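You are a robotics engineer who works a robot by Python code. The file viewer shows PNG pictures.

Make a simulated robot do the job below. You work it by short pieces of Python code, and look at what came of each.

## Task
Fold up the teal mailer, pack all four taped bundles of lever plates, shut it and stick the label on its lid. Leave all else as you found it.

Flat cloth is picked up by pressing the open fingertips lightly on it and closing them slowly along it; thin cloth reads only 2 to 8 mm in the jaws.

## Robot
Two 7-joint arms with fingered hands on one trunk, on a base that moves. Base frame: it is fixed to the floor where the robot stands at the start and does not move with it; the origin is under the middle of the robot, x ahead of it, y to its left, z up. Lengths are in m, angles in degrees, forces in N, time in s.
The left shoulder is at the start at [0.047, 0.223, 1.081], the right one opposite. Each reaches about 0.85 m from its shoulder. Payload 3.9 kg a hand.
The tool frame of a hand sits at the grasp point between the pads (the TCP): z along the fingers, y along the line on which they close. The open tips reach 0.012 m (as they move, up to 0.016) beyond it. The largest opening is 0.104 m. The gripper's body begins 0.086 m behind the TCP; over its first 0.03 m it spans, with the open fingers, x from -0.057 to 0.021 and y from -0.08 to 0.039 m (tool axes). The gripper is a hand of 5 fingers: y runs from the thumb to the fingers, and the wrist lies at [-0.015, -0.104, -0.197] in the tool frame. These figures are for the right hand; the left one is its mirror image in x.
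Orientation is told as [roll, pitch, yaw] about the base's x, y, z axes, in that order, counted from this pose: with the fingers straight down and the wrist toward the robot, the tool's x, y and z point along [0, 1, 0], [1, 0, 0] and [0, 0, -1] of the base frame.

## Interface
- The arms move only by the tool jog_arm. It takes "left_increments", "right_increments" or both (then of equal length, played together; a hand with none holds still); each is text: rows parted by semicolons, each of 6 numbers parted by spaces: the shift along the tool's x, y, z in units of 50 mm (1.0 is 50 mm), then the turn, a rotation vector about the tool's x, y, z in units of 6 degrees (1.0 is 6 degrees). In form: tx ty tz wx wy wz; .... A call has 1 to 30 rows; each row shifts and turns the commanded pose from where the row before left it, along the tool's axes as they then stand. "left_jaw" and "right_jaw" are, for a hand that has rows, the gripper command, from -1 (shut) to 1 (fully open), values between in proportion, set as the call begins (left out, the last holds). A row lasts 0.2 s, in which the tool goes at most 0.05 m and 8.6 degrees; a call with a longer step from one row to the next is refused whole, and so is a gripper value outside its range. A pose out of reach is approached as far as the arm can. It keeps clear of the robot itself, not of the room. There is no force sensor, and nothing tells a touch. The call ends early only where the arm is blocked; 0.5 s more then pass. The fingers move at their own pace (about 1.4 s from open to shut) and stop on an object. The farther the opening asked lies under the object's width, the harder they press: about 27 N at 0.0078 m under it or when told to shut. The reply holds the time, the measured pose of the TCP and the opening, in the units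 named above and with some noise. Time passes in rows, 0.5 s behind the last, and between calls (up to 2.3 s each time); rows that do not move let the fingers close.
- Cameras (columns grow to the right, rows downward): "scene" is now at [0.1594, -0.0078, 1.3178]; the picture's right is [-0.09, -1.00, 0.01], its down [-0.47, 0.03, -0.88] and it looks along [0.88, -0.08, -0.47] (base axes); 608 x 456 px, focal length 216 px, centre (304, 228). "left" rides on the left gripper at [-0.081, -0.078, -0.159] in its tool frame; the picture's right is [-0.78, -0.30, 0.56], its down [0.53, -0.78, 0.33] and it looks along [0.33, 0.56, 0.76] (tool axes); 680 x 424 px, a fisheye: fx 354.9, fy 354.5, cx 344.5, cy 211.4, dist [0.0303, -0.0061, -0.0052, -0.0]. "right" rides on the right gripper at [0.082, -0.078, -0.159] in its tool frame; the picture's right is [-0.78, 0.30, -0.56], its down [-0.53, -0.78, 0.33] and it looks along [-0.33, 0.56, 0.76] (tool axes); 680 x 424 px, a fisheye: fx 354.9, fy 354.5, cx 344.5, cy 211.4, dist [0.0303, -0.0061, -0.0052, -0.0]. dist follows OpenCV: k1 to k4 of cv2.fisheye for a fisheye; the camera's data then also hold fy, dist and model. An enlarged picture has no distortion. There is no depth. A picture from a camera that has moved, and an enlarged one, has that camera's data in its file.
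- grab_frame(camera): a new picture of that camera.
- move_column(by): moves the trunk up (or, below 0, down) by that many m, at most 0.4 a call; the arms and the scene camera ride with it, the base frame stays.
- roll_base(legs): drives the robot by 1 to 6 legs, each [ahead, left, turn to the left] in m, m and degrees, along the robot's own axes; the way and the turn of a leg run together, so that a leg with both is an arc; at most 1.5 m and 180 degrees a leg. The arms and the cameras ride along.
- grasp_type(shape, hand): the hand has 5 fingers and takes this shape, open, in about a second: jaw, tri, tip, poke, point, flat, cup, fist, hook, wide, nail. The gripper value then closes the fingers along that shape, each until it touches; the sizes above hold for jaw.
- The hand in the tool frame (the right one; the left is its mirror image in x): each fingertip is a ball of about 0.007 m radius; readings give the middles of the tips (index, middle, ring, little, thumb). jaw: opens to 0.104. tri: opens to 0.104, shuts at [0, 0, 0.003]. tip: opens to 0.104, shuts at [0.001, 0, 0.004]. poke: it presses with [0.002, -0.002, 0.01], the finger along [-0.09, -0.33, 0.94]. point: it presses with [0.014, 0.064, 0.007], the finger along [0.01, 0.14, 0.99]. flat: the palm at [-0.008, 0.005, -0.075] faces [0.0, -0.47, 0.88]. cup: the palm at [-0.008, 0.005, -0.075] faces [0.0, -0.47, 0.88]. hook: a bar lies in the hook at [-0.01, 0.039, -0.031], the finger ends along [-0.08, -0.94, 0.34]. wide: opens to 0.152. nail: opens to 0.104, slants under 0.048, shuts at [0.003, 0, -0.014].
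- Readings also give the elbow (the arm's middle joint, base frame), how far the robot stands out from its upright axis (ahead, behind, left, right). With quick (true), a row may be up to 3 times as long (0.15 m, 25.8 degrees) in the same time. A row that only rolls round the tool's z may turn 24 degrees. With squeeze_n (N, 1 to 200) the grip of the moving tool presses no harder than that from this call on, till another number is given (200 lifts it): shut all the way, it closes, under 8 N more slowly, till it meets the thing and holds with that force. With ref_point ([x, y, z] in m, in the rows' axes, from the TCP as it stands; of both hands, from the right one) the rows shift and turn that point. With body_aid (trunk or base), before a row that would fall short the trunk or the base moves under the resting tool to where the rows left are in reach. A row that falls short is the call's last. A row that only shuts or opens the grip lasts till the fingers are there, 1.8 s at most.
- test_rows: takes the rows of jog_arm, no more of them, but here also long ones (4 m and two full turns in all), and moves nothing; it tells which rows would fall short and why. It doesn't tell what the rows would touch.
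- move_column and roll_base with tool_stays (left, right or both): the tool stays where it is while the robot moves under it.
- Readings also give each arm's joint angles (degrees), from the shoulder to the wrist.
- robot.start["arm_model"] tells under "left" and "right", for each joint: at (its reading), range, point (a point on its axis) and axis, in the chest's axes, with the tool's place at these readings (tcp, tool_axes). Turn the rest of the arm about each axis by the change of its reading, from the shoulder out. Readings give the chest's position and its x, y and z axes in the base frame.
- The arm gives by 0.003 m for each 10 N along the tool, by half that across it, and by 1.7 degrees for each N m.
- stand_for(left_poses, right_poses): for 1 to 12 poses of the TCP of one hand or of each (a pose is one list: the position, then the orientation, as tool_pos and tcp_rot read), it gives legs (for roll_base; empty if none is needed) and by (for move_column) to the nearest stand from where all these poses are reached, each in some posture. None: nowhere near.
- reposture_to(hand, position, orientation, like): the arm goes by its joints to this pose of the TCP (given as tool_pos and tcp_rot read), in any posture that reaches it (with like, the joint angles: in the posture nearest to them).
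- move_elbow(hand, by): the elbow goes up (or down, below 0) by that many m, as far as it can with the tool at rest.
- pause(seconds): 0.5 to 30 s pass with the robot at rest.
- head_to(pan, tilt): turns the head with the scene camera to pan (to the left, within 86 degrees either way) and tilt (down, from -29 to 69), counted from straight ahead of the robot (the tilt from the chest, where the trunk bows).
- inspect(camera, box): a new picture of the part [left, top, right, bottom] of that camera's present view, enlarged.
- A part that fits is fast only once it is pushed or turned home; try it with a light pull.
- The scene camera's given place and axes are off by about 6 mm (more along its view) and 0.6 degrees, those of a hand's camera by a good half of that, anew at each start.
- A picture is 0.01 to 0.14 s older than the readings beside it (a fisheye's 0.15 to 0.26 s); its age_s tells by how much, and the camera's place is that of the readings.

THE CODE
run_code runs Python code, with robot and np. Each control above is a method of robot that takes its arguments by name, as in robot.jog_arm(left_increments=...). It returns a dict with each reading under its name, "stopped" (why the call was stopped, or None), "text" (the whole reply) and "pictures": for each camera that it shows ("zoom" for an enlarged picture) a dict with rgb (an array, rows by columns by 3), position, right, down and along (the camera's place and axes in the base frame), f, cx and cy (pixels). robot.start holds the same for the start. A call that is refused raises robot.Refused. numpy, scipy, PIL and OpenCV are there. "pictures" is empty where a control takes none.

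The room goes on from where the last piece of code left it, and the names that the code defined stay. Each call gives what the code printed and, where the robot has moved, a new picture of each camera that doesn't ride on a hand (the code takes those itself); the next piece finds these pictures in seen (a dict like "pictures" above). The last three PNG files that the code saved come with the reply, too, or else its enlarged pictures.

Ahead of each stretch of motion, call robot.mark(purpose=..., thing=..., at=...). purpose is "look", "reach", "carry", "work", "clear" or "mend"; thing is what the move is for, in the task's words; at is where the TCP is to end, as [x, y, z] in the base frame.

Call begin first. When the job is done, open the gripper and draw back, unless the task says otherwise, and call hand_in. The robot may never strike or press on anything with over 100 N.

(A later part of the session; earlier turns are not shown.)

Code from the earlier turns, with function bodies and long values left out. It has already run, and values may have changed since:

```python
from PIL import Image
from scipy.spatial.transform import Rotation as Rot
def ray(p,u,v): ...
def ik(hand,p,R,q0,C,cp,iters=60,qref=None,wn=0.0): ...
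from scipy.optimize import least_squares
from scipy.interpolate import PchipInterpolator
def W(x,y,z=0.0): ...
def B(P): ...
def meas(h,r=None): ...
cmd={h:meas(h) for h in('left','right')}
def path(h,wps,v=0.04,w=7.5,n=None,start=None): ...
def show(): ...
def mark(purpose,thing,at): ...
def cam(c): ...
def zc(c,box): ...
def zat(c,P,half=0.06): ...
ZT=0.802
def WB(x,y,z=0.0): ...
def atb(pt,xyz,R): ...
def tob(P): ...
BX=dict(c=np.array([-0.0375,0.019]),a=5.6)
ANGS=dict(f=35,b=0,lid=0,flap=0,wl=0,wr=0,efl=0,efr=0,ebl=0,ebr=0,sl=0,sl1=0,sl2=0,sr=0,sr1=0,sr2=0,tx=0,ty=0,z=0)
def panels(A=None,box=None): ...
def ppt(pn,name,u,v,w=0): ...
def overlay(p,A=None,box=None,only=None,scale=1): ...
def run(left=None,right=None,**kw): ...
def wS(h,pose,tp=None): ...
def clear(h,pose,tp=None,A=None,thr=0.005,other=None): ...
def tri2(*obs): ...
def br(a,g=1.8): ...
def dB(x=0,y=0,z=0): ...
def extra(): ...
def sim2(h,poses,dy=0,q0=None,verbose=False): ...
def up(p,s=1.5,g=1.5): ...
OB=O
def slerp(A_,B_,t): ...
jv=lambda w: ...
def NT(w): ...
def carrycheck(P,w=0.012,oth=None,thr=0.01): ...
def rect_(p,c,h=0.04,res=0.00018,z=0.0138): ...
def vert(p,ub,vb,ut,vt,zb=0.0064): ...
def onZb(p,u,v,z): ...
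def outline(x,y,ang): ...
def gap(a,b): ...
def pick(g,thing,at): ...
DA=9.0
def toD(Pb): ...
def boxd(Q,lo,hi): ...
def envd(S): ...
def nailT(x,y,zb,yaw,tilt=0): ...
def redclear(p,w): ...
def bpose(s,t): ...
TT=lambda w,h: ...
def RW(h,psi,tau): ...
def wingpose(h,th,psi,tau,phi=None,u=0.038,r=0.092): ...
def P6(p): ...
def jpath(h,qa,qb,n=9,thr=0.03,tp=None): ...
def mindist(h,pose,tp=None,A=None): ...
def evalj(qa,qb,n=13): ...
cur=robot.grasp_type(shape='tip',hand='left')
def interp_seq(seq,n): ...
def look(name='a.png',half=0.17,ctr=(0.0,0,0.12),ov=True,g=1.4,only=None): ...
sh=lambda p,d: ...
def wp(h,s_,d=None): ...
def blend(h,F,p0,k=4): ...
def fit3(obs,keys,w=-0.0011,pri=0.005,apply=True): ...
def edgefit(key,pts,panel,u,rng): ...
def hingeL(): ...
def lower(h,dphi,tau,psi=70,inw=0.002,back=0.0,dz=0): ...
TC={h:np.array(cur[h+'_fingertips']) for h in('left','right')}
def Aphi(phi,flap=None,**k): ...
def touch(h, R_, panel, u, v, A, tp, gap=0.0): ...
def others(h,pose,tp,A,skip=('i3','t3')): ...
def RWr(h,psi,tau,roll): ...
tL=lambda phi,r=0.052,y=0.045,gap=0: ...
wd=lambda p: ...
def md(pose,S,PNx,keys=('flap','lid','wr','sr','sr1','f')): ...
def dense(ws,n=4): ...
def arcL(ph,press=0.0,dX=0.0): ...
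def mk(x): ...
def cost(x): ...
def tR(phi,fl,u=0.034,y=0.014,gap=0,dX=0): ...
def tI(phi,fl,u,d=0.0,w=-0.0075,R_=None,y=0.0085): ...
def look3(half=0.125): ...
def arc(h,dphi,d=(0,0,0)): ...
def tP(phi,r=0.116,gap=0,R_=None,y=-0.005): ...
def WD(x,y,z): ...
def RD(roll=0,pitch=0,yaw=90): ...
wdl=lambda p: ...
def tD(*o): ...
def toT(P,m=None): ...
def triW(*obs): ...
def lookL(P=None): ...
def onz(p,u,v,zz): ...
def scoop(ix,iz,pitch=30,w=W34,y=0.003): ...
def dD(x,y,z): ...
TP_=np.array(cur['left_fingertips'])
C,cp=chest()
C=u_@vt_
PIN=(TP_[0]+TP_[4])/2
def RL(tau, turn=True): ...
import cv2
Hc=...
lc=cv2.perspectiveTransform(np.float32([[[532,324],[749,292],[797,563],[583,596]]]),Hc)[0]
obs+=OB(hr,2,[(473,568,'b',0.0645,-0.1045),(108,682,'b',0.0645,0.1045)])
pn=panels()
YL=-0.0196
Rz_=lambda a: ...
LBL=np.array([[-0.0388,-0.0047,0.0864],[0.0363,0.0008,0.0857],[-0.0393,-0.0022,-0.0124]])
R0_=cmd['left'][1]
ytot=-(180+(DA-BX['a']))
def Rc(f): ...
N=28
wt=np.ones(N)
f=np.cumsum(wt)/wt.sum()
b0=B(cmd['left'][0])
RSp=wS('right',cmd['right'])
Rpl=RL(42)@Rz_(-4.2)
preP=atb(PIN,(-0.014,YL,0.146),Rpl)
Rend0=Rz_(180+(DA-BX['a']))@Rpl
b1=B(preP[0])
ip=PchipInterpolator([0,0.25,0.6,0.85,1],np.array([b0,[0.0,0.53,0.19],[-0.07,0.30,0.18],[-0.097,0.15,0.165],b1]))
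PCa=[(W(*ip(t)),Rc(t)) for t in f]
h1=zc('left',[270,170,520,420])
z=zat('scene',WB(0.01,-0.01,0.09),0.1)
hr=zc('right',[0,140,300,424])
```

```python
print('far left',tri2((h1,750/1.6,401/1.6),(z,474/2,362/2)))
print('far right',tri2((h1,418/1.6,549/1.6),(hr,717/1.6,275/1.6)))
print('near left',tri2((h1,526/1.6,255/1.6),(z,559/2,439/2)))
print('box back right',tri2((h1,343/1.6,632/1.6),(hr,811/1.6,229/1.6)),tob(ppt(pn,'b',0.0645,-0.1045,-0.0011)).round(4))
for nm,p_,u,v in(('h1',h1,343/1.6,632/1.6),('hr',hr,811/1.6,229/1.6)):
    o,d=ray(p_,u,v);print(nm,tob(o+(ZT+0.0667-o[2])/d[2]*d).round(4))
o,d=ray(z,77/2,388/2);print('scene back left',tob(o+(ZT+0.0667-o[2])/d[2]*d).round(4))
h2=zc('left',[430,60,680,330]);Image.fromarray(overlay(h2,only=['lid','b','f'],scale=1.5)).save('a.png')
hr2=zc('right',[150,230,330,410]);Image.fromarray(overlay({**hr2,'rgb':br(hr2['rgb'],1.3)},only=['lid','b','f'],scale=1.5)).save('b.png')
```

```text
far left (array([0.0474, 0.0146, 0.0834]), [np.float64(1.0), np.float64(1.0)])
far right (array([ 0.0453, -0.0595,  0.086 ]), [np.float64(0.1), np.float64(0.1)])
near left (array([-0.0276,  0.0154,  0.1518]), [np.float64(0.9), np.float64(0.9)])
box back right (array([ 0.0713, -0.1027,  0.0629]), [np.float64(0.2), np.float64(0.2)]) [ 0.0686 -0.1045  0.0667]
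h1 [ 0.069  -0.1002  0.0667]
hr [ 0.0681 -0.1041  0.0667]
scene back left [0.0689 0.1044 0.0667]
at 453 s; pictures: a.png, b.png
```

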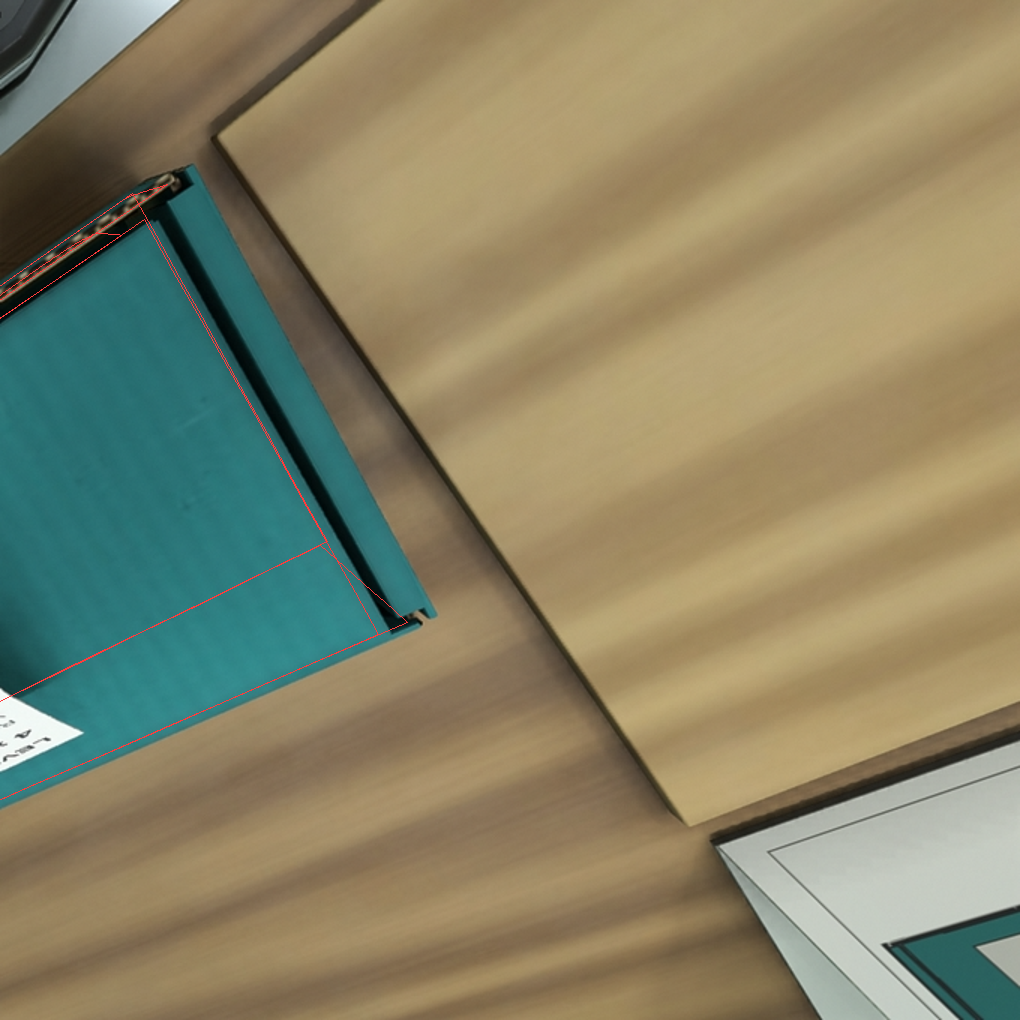

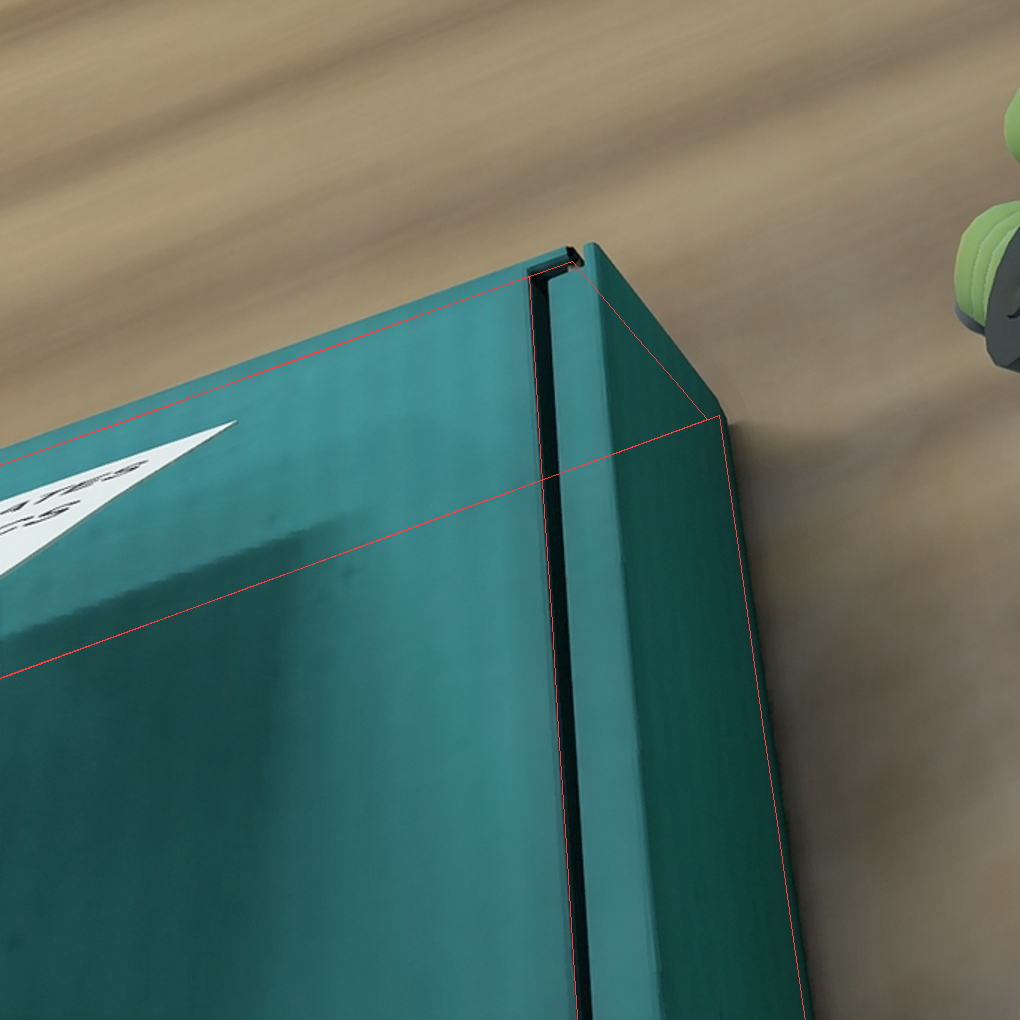

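```python
refs=[(h1,343/1.6,632/1.6,ppt(pn,'b',0.0645,-0.1045,-0.0011)),(h2,419/1.5,625/1.5,ppt(pn,'b',0.0645,0.1045,-0.0011)),(h2,176/1.5,180/1.5,ppt(pn,'f',0.0645,-0.1045,-0.0011))]
def res_(t): return np.concatenate([np.cross(ray(p_,u,v)[1],P-(ray(p_,u,v)[0]+t)) for p_,u,v,P in refs])*1000
s_=least_squares(res_,np.zeros(3));print((tob(WB(0,0,0)+s_.x)*1000).round(1),s_.fun.round(1))
h1c={**h1,'position':h1['position']+s_.x}
FLc=tri2((h1c,750/1.6,401/1.6),(z,474/2,362/2));FRc=tri2((h1c,418/1.6,549/1.6),(hr2,238/1.5,421/1.5));NLc=tri2((h1c,526/1.6,255/1.6),(z,559/2,439/2))
print(FLc,FRc,NLc,np.linalg.norm(FLc[0]-FRc[0]),np.linalg.norm(FLc[0]-NLc[0]))
print('pinch cmd',tob(cmd['left'][0]+cmd['left'][1]@PIN).round(4))
```

```text
[-2.  -2.6  2. ] [-0.2 -0.2 -0.1 -0.1  0.5  0.1  0.2 -0.3 -0.1]
(array([0.041 , 0.0148, 0.0921]), [np.float64(0.4), np.float64(0.4)]) (array([ 0.0431, -0.0618,  0.0888]), [np.float64(0.4), np.float64(0.4)]) (array([-0.032 ,  0.0156,  0.1586]), [np.float64(0.4), np.float64(0.4)]) 0.07669980443260596 0.0987516582139257
pinch cmd [-0.014  -0.0196  0.146 ]
at 453 s; pictures: none, as the robot has not moved
```

```python
YC=-0.0157;E=np.array([0.052,0.0675])
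def lay(ang,tau,rad):
    return atb(PIN,(E[0]-rad*np.cos(np.radians(ang)),YC,E[1]+rad*np.sin(np.radians(ang))),RL(tau)@Rz_(-4.2))
t0=lay(44.5,42,0.084);print(tob(t0[0]+t0[1]@PIN))
PLy=[(t0[0]+dB(-0.002,-0.0015,0.014),t0[1]),(t0[0]+dB(0,0,0.006),t0[1]),t0,lay(39,41,0.084),lay(32,39,0.084),lay(26,37,0.0838),lay(23,36,0.0837)]
mark('carry','label',lay(10.5,33,0.0825)[0])
run(left=PLy,quiet=True);show()
def lookLab():
    h1=zc('left',[270,170,520,420]);Image.fromarray(up(h1,1.6,1.1)).save('a.png')
    z=zat('scene',WB(0.0,-0.01,0.075),0.085);Image.fromarray(up(z,2,1.3)).save('z.png')
    hr=zc('right',[110,240,310,424]);Image.fromarray(up(hr,1.6,1.3)).save('b.png');return h1,z,hr
h1,z,hr=lookLab()
```

```text
[-0.0079 -0.0157  0.1264]
left B [-0.1152  0.1155  0.1008] err mm [-0.8 -0.3 -0.2] deg 0.3 w 0.0 q [80.7, -8.7, -94.3, 87.0, 61.9, -86.8, -78.5] elb [-0.18  0.41  0.32]
right B [-0.0903 -0.0586  0.1243] err mm [-1.4 -1.2 -0.7] deg 0.3 w 0.0047 q [-10.1, 60.9, -0.5, 123.8, 31.0, -40.1, 91.2] elb [-0.56 -0.22  0.23]
at 455 s; pictures: scene, a.png, z.png, b.png
```

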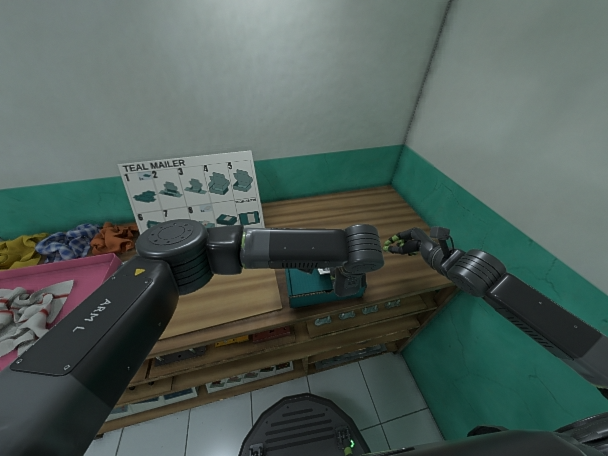

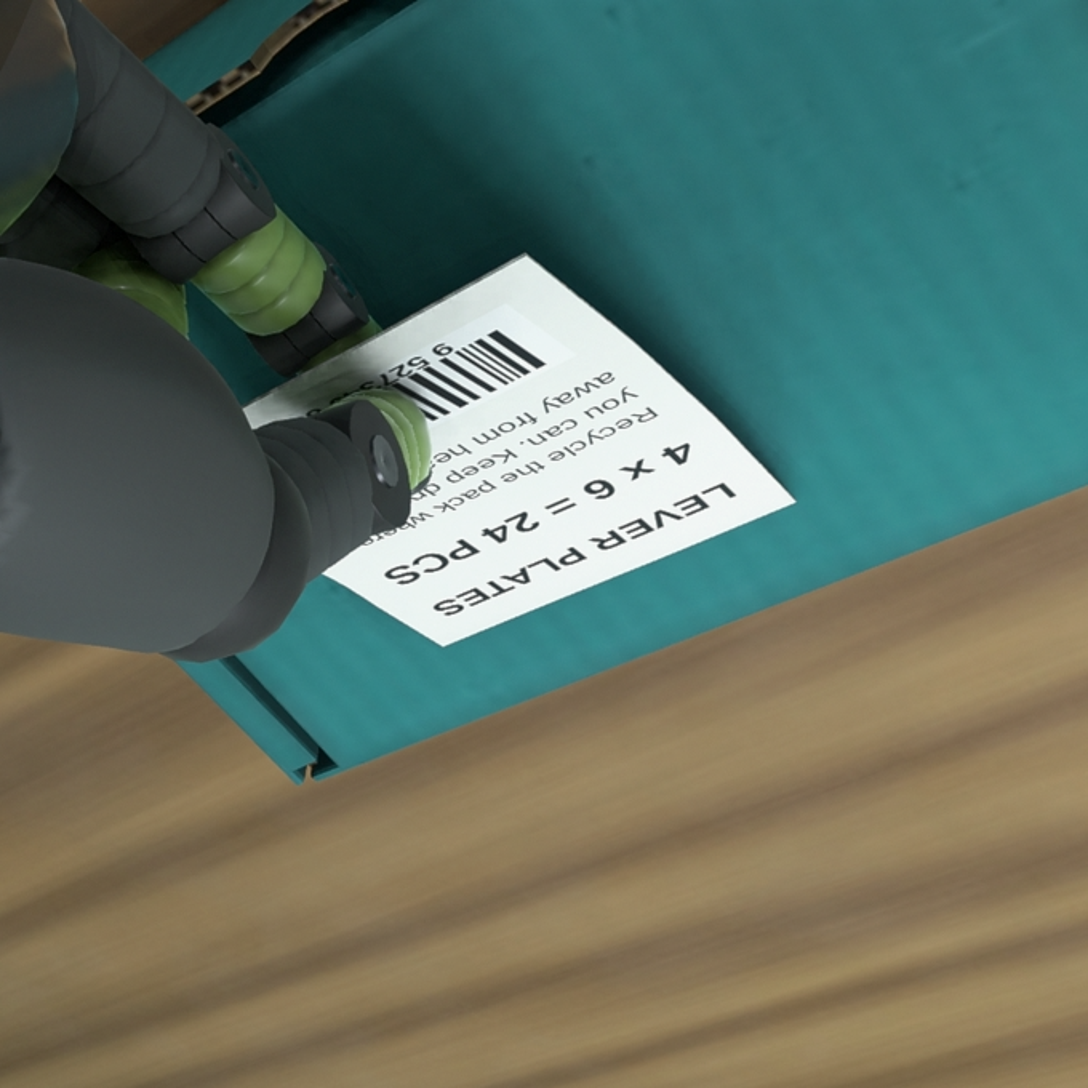

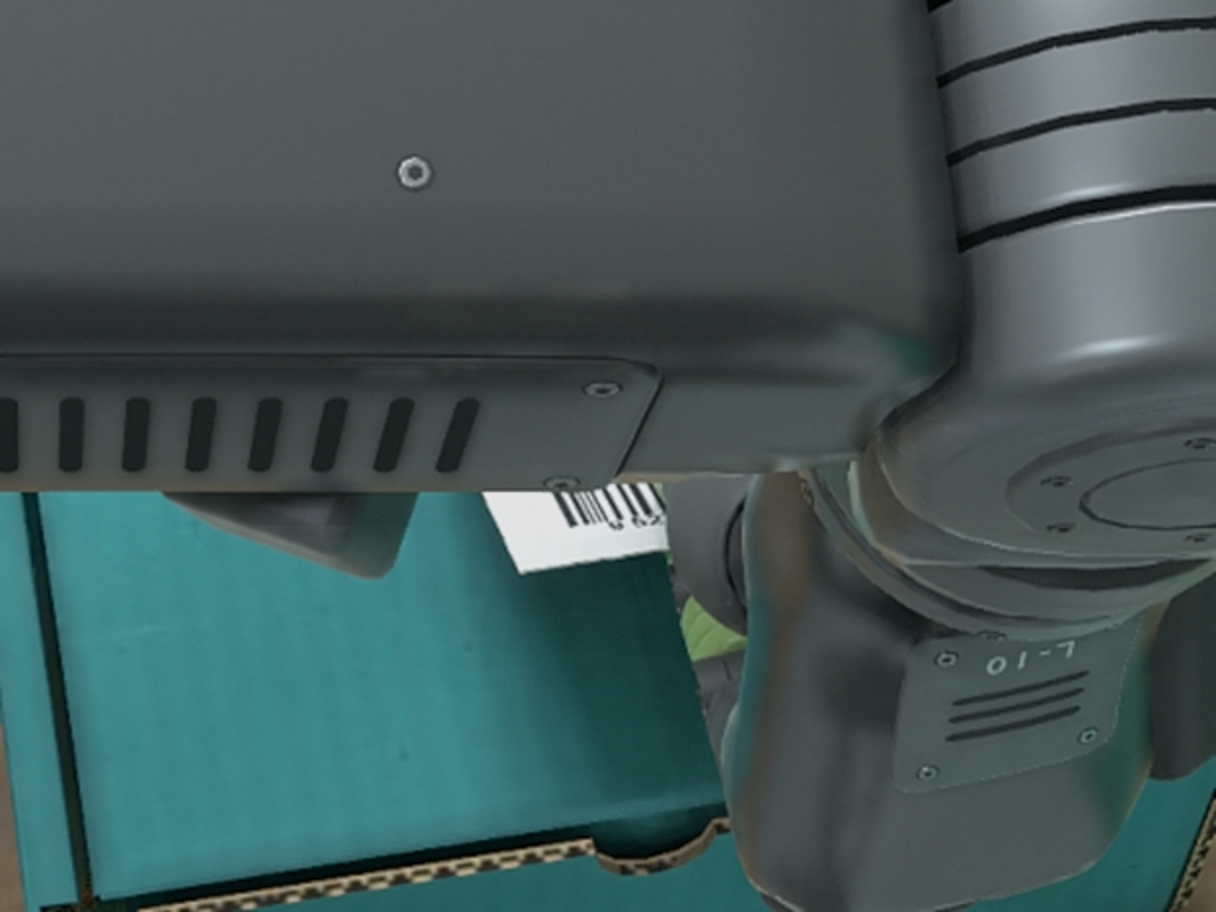

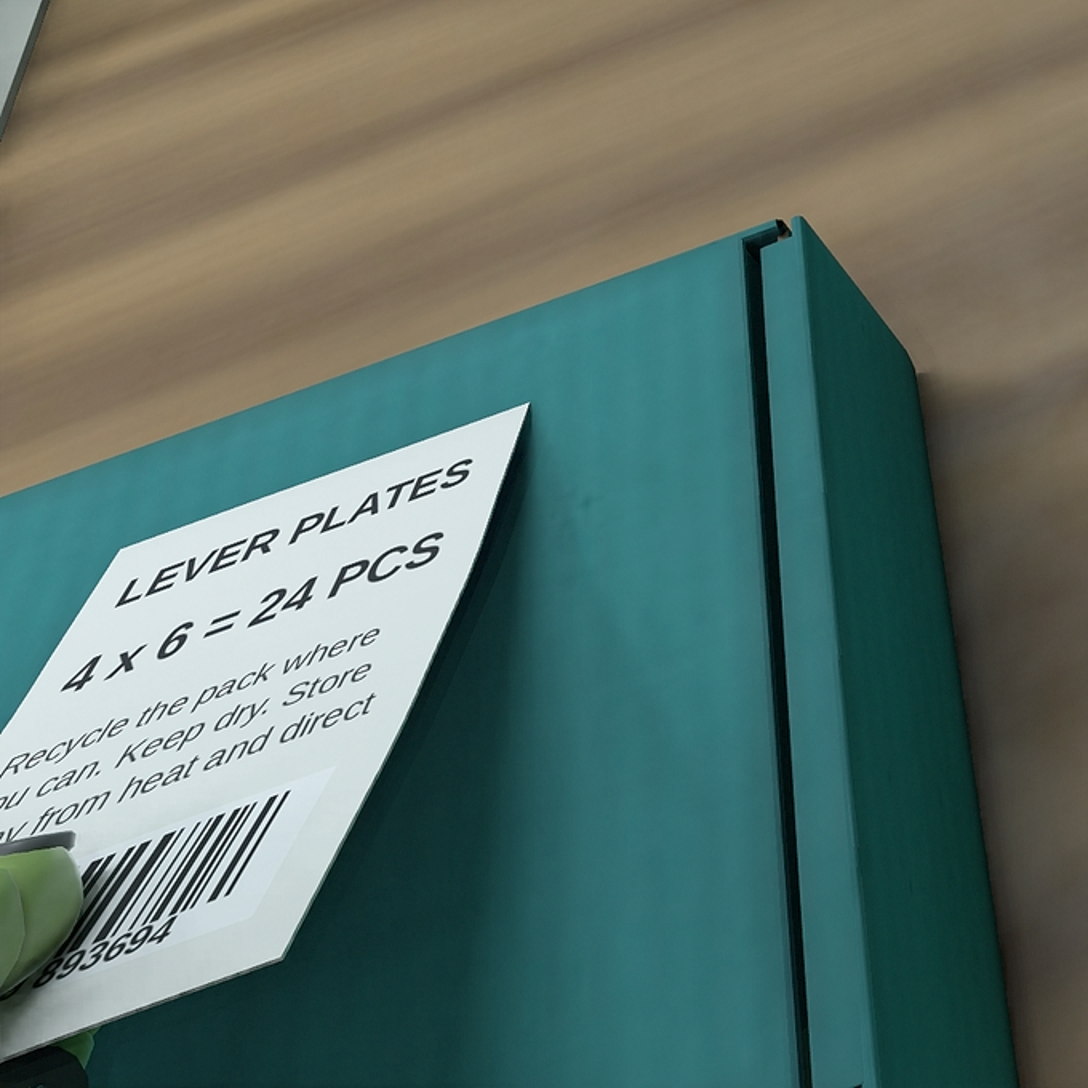

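```python
def onb(p_,u,v,zz):
    o,d=ray(p_,u,v);return tob(o+(ZT+zz-o[2])/d[2]*d)
cR=ppt(pn,'b',0.0645,-0.1045,-0.0011)
for nm,p_,c_,pts in(('right cam',hr,(781,228),[(529,403),(120,549)]),('left cam',h1,(312,778),[(443,646),(795,502)])):
    off=tob(cR)-onb(p_,c_[0]/1.6,c_[1]/1.6,0.0667);print(nm,off.round(4),[(onb(p_,u/1.6,v/1.6,0.069)+off).round(4) for u,v in pts])
fin=lay(10.5,33,0.0825);TP_=np.array(cur['left_fingertips']);LSf=wS('left',fin,TP_)
print(clear('left',fin,TP_,thr=0.01))
TC['right']=np.array(cur['right_fingertips'])
def lidz(x): return 0.0673+0.0245*x
def press(h,x,y,R_,gap=0.0):
    b=TC[h][[0,4]]@R_.T;m=b.mean(0)
    return (WB(x,y,lidz(x)+0.0005+0.007+gap+m[2]-b[:,2].min())-m,R_)
def omin(a,b):
    D=np.linalg.norm(a[0][:,None]-b[0][None],axis=2)-a[1][:,None]-b[1][None];i,j=np.unravel_index(D.argmin(),D.shape);return round(D[i,j]*1000),a[2][i],b[2][j]
for psi in(-25,-10,5,20):
    for tau in(35,45,55):
        R_=RWr('right',psi,tau,0);p_=press('right',0.035,-0.025,R_)
        q,e,el=ik('right',p_[0],p_[1],cur['right_joint angles'],C,cp,iters=100)
        print(psi,tau,omin(wS('right',p_,TC['right']),LSf),others('right',p_,TC['right'],{}),q.round(),round(e,4),B(el).round(2))
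```

```text
right cam [-0.0001  0.0002  0.    ] [array([ 0.0485, -0.0565,  0.069 ]), array([0.0488, 0.0186, 0.069 ])]
left cam [-0.0008 -0.0009  0.    ] [array([ 0.0468, -0.0552,  0.069 ]), array([0.0471, 0.0192, 0.069 ])]
['f-m1 4', 'f-m2 4', 'lid-i3 4', 'lid-m1 7', 'flap-m1 8', 'flap-m2 8']
-25 35 (43, 't3', 't3') (np.float64(-0.0014545980206872589), 'lid-l2') [ 39.  44. -43.  80. 113. -56.  -5.] 0.0 [-0.38 -0.16  0.2 ]
-25 45 (42, 't3', 't3') (np.float64(0.009630447164454648), 'lid-r2') [ 42.  47. -46.  87. 102. -53.   2.] 0.0 [-0.38 -0.17  0.21]
-25 55 (41, 't3', 't3') (np.float64(0.015809057738390708), 'lid-i2') [ 44.  48. -49.  94.  89. -52.  10.] 0.0001 [-0.38 -0.18  0.22]
-10 35 (39, 't2', 't3') (np.float64(-0.0033178161694573088), 'lid-l1') [ 34.  52. -47.  94. 105. -35.  12.] 0.0 [-0.42 -0.19  0.21]
-10 45 (37, 't2', 't3') (np.float64(0.008116284487503345), 'lid-l1') [ 37.  53. -48.  99.  86. -38.  26.] 0.0001 [-0.41 -0.19  0.22]
-10 55 (33, 'cam', 'wrist') (np.float64(0.015834632683929907), 'lid-i2') [ 38.  51. -47. 104.  70. -46.  36.] 0.0 [-0.4  -0.19  0.22]
5 35 (32, 't2', 't3') (np.float64(-0.0037453064549454575), 'lid-l1') [ 28.  55. -47. 105.  69. -23.  54.] 0.0 [-0.44 -0.2   0.21]
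5 45 (28, 'cam', 'wrist') (np.float64(0.008184814406051146), 'sr1-l1') [ 28.  52. -41. 109.  55. -38.  60.] 0.0001 [-0.44 -0.19  0.2 ]
5 55 (19, 'cam', 'wrist') (np.float64(0.015887410765640302), 'lid-i2') [ 30.  49. -40. 112.  46. -51.  62.] 0.0 [-0.42 -0.18  0.19]
20 35 (14, 'cam', 'wrist') (np.float64(-0.0034791592571107232), 'sr1-l1') [ 12.  45. -28. 114.  31. -36.  82.] 0.0 [-0.48 -0.16  0.15]
20 45 (7, 'cam', 'wrist') (np.float64(0.007446346850228075), 'sr1-l1') [ 18.  44. -31. 117.  28. -49.  81.] 0.0 [-0.46 -0.16  0.16]
20 55 (-3, 'wrist', 'wrist') (np.float64(0.01596379524447324), 'lid-i2') [ 24.  42. -35. 118.  26. -63.  80.] 0.0001 [-0.43 -0.15  0.16]
at 455 s; pictures: none, as the robot has not moved
```

```python
Rpr=RWr('right',-10,50,0)
pr0=press('right',0.036,-0.02,Rpr)
PRp=path('right',[(WB(0.028,-0.11,0.115),slerp(cmd['right'][1],Rpr,0.7)),press('right',0.036,-0.028,Rpr,0.014),press('right',0.036,-0.02,Rpr,0.003)],v=[0.025,0.025,0.012])+[press('right',0.036,-0.02,Rpr,-0.001),press('right',0.036,-0.02,Rpr,-0.002)]
PLy=[lay(21,36,0.0836),lay(17.5,35.5,0.0833),lay(14,35,0.083),lay(11.5,35,0.0826),lay(10.8,35,0.0825)]
print(len(PRp),[omin(wS('right',p_,TC['right']),wS('left',PLy[min(i,4)],TP_))[0] for i,p_ in enumerate(PRp)],[c for p_ in PRp for c in clear('right',p_,TC['right'],thr=0.005)])
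mark('work','label',pr0[0])
run(left=PLy,right=PRp,quiet=True);show();print(extra())
h1=zc('left',[270,170,520,420]);Image.fromarray(up(h1,1.6,1.1)).save('a.png')
hr=cam('right');Image.fromarray(up(hr,2,1.3)).save('b.png')
```

```text
12 [90, 87, 83, 78, 72, 59, 46, 40, 37, 35, 35, 34] ['lid-i3 3', 'lid-t3 4', 'lid-i3 -1', 'lid-t3 0', 'lid-i3 -2', 'lid-t3 -1']
left B [-0.118   0.1141  0.0835] err mm [ 0.4 -2.  -0.2] deg 0.2 w 0.0 q [76.3, -8.7, -93.4, 87.3, 56.6, -88.3, -78.9] elb [-0.18  0.42  0.3 ]
right B [-0.0484  0.1042  0.0784] err mm [ 1.5 -1.6  2.1] deg 0.2 w 0.0047 q [34.0, 48.9, -41.1, 102.2, 73.6, -46.0, 32.5] elb [-0.41 -0.18  0.2 ]
['time_s: 457.7']
at 458 s; pictures: scene, a.png, b.png
```

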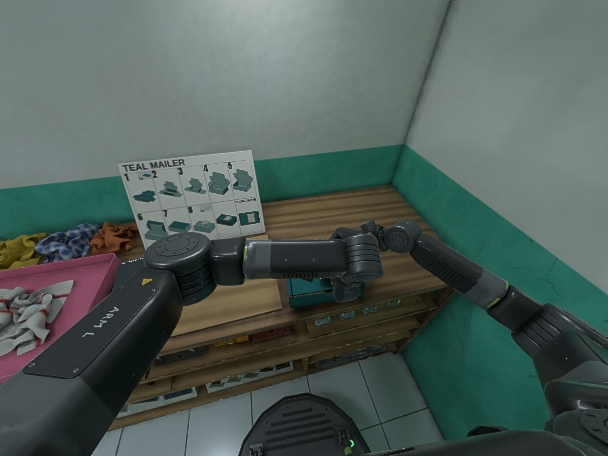

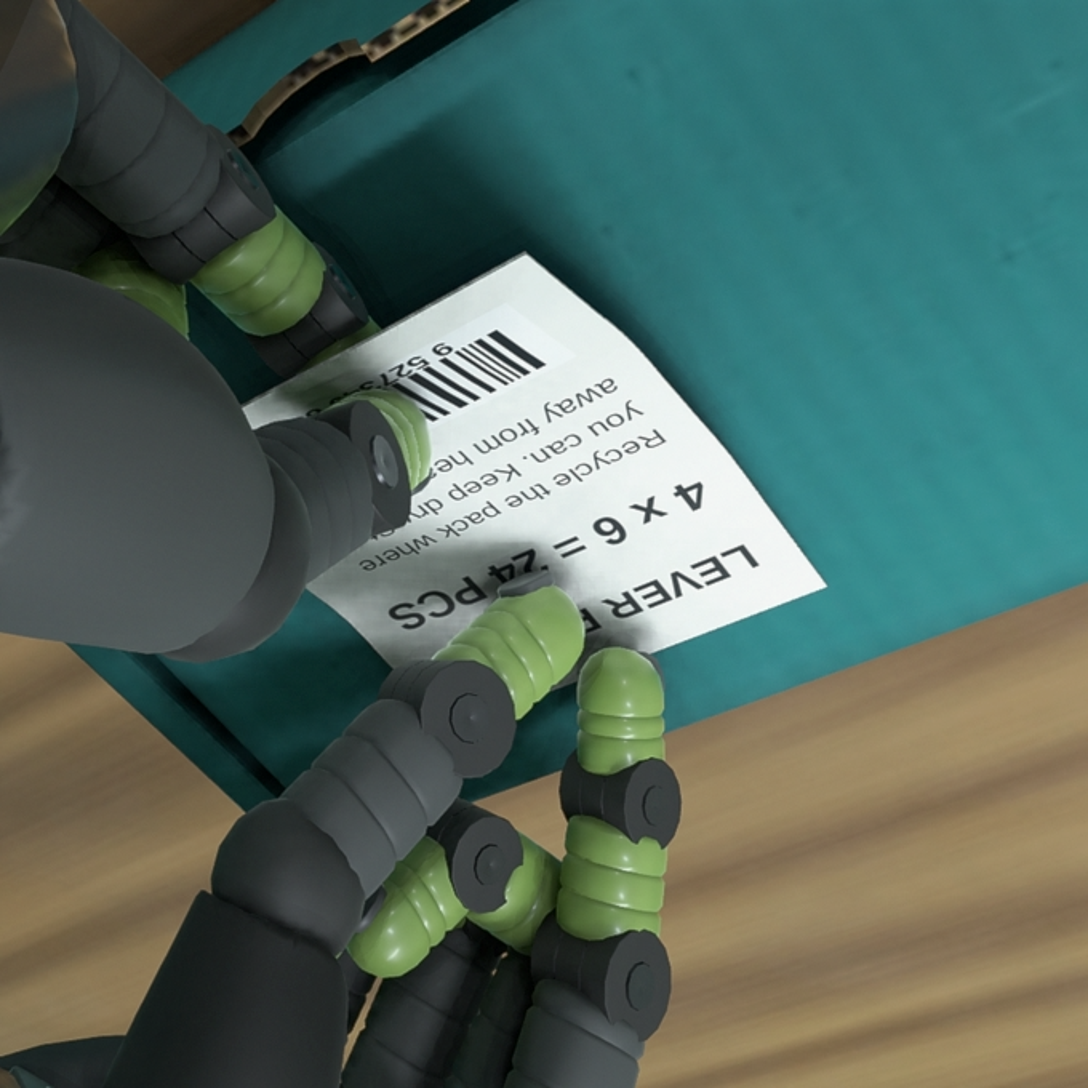

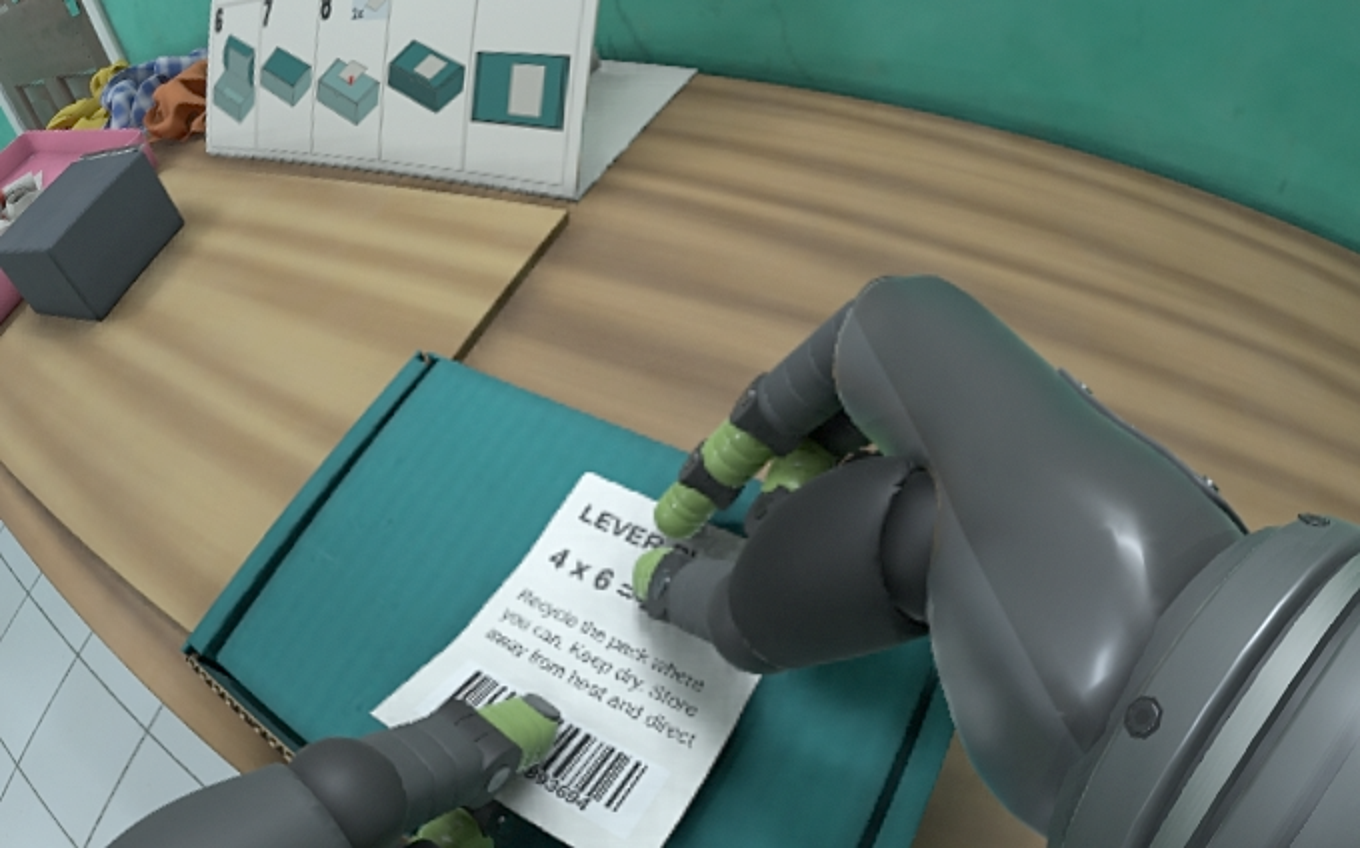

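```python
l0=cmd['left']
PO=[sh(l0,dB(0,0,0.002)),sh(l0,dB(-0.002,0,0.004)),sh(l0,dB(-0.010,0,0.0045)),sh(l0,dB(-0.021,0,0.004)),sh(l0,dB(-0.032,0.002,0.005)),sh(l0,dB(-0.040,0.010,0.012)),sh(l0,dB(-0.043,0.018,0.02))]
T12=TT(0.012,'left');T12[1:4]=TP_[1:4]
print([clear('left',p_,T12,thr=0.005) for p_ in PO])
mark('clear','label',PO[-1][0])
run(left=PO,left_jaw=jv(0.012),squeeze_n=200,quiet=True);show();print(extra())
h1=zc('left',[300,170,580,420]);Image.fromarray(up(h1,1.6,1.1)).save('a.png')
hr=zc('right',[170,215,410,424]);Image.fromarray(up(hr,1.6,1.2)).save('b.png')
```

```text
[['lid-i3 1'], ['lid-i3 3'], ['lid-i3 4'], ['lid-i3 4'], ['f-i3 4'], [], []]
left B [-0.1598  0.1359  0.1041] err mm [ 0.2 -1.2  0.4] deg 0.2 w 0.0099 q [77.0, -6.5, -92.4, 98.8, 57.3, -94.0, -71.5] elb [-0.17  0.43  0.3 ]
right B [-0.0482  0.104   0.0784] err mm [ 1.7 -1.8  2.1] deg 0.3 w 0.0039 q [34.0, 48.9, -41.1, 102.1, 73.7, -45.9, 32.4] elb [-0.41 -0.18  0.2 ]
['time_s: 459.6']
at 460 s; pictures: scene, a.png, b.png
```

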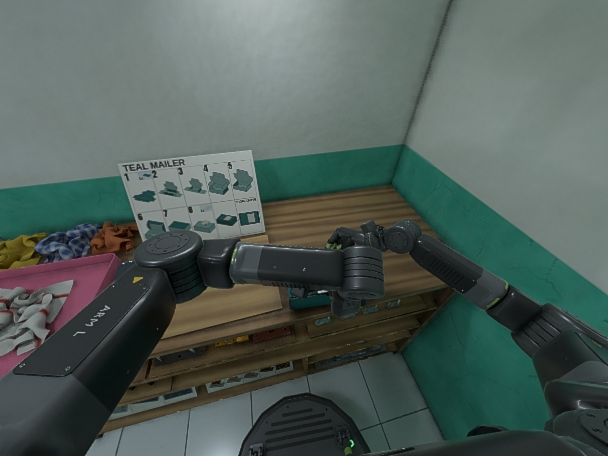

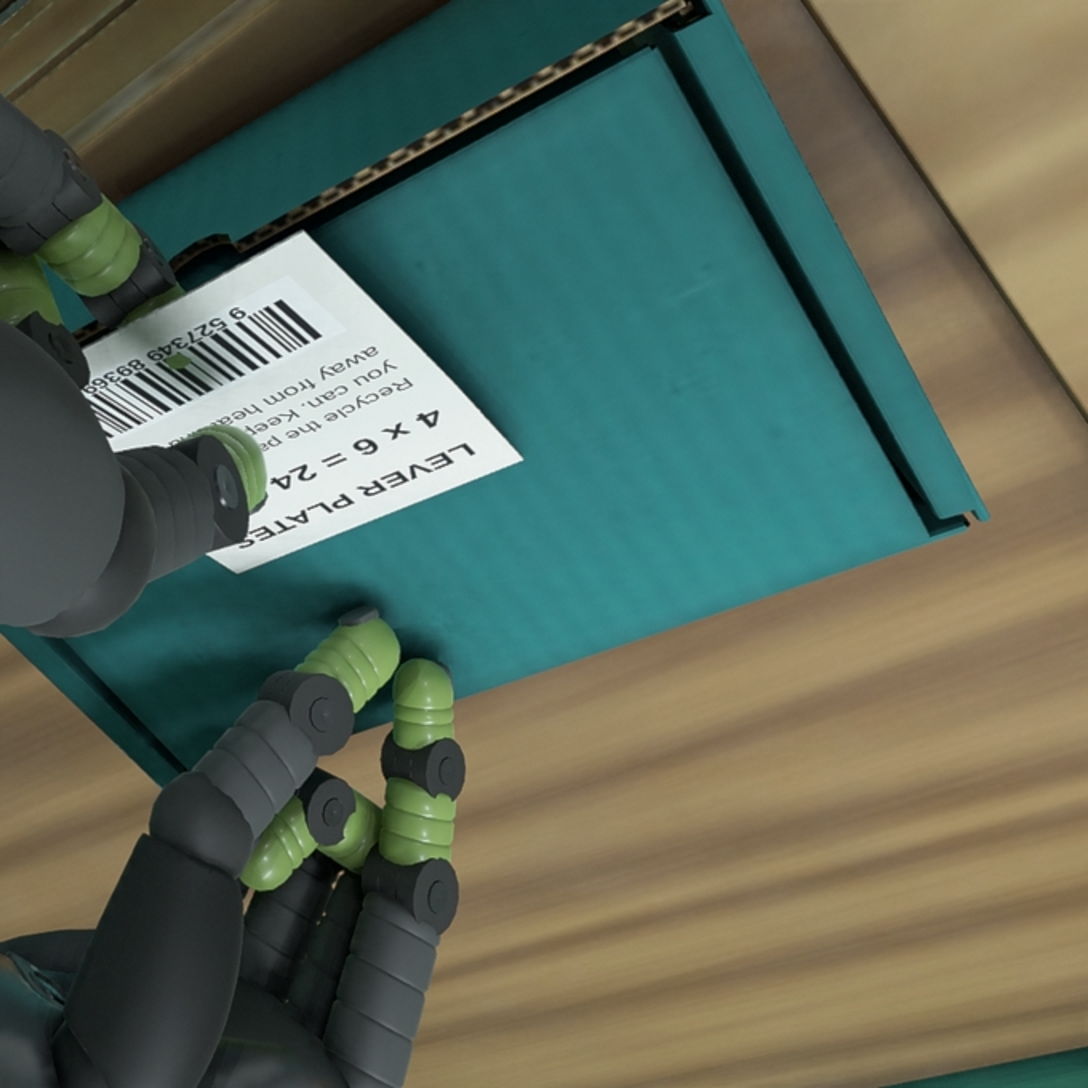

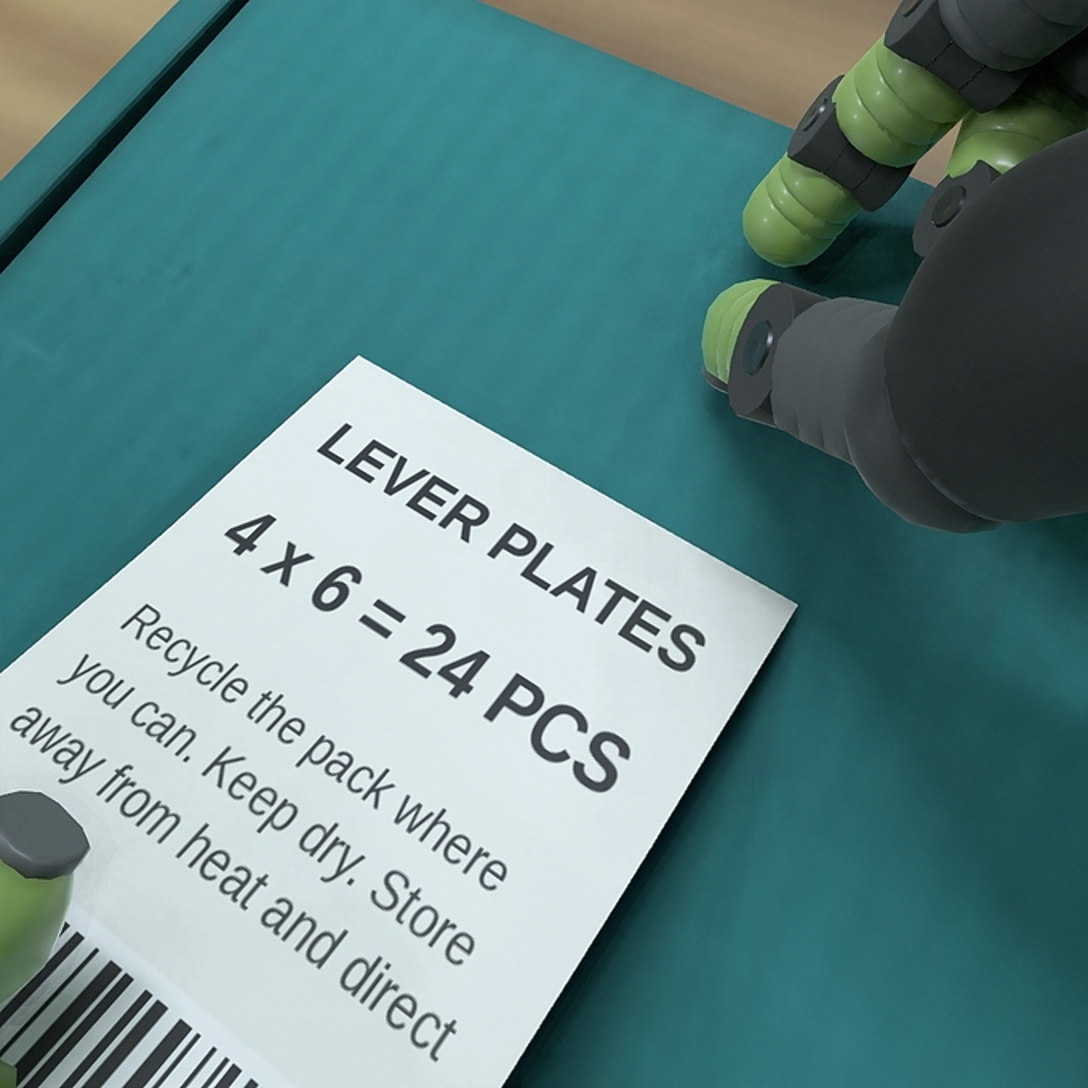

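```python
ha=zc('left',[350,290,440,380]);hb=zc('left',[310,200,410,300])
Image.fromarray(np.hstack([up(ha,1.2,1.6),up(hb,1.2,1.2)])).save('a.png')
hc=cam('right');Image.fromarray(up(hc,2,1.3)).save('b.png')
hd=zc('right',[290,230,370,320]);he=zc('right',[130,340,260,424]);Image.fromarray(np.hstack([up(hd,1.2,1.6),up(he,1.2,1.3)])).save('z.png')
print(cur['right_fingertips'],cur['left_fingertips'])
m_=meas('right');print([tob(m_[0]+m_[1]@np.array(cur['right_fingertips'][k])).round(4) for k in(0,4)])
m_=meas('left');print([tob(m_[0]+m_[1]@np.array(cur['left_fingertips'][k])).round(4) for k in(0,4)])
```

```text
[[0.0005, 0.0088, 0.0038], [-0.0093, -0.0039, -0.0472], [-0.0248, -0.0077, -0.0545], [-0.036, -0.0076, -0.0624], [-0.0002, -0.0098, 0.0028]] [[0.0006, 0.0136, 0.0039], [0.0077, -0.0039, -0.0474], [0.0255, -0.0076, -0.0566], [0.0374, -0.0085, -0.0624], [0.0007, -0.0136, 0.0032]]
[array([ 0.0469, -0.0195,  0.0758]), array([ 0.0288, -0.0238,  0.0761])]
[array([-0.0794, -0.0015,  0.0908]), array([-0.0644,  0.0004,  0.1134])]
at 460 s; pictures: a.png, b.png, z.png
```

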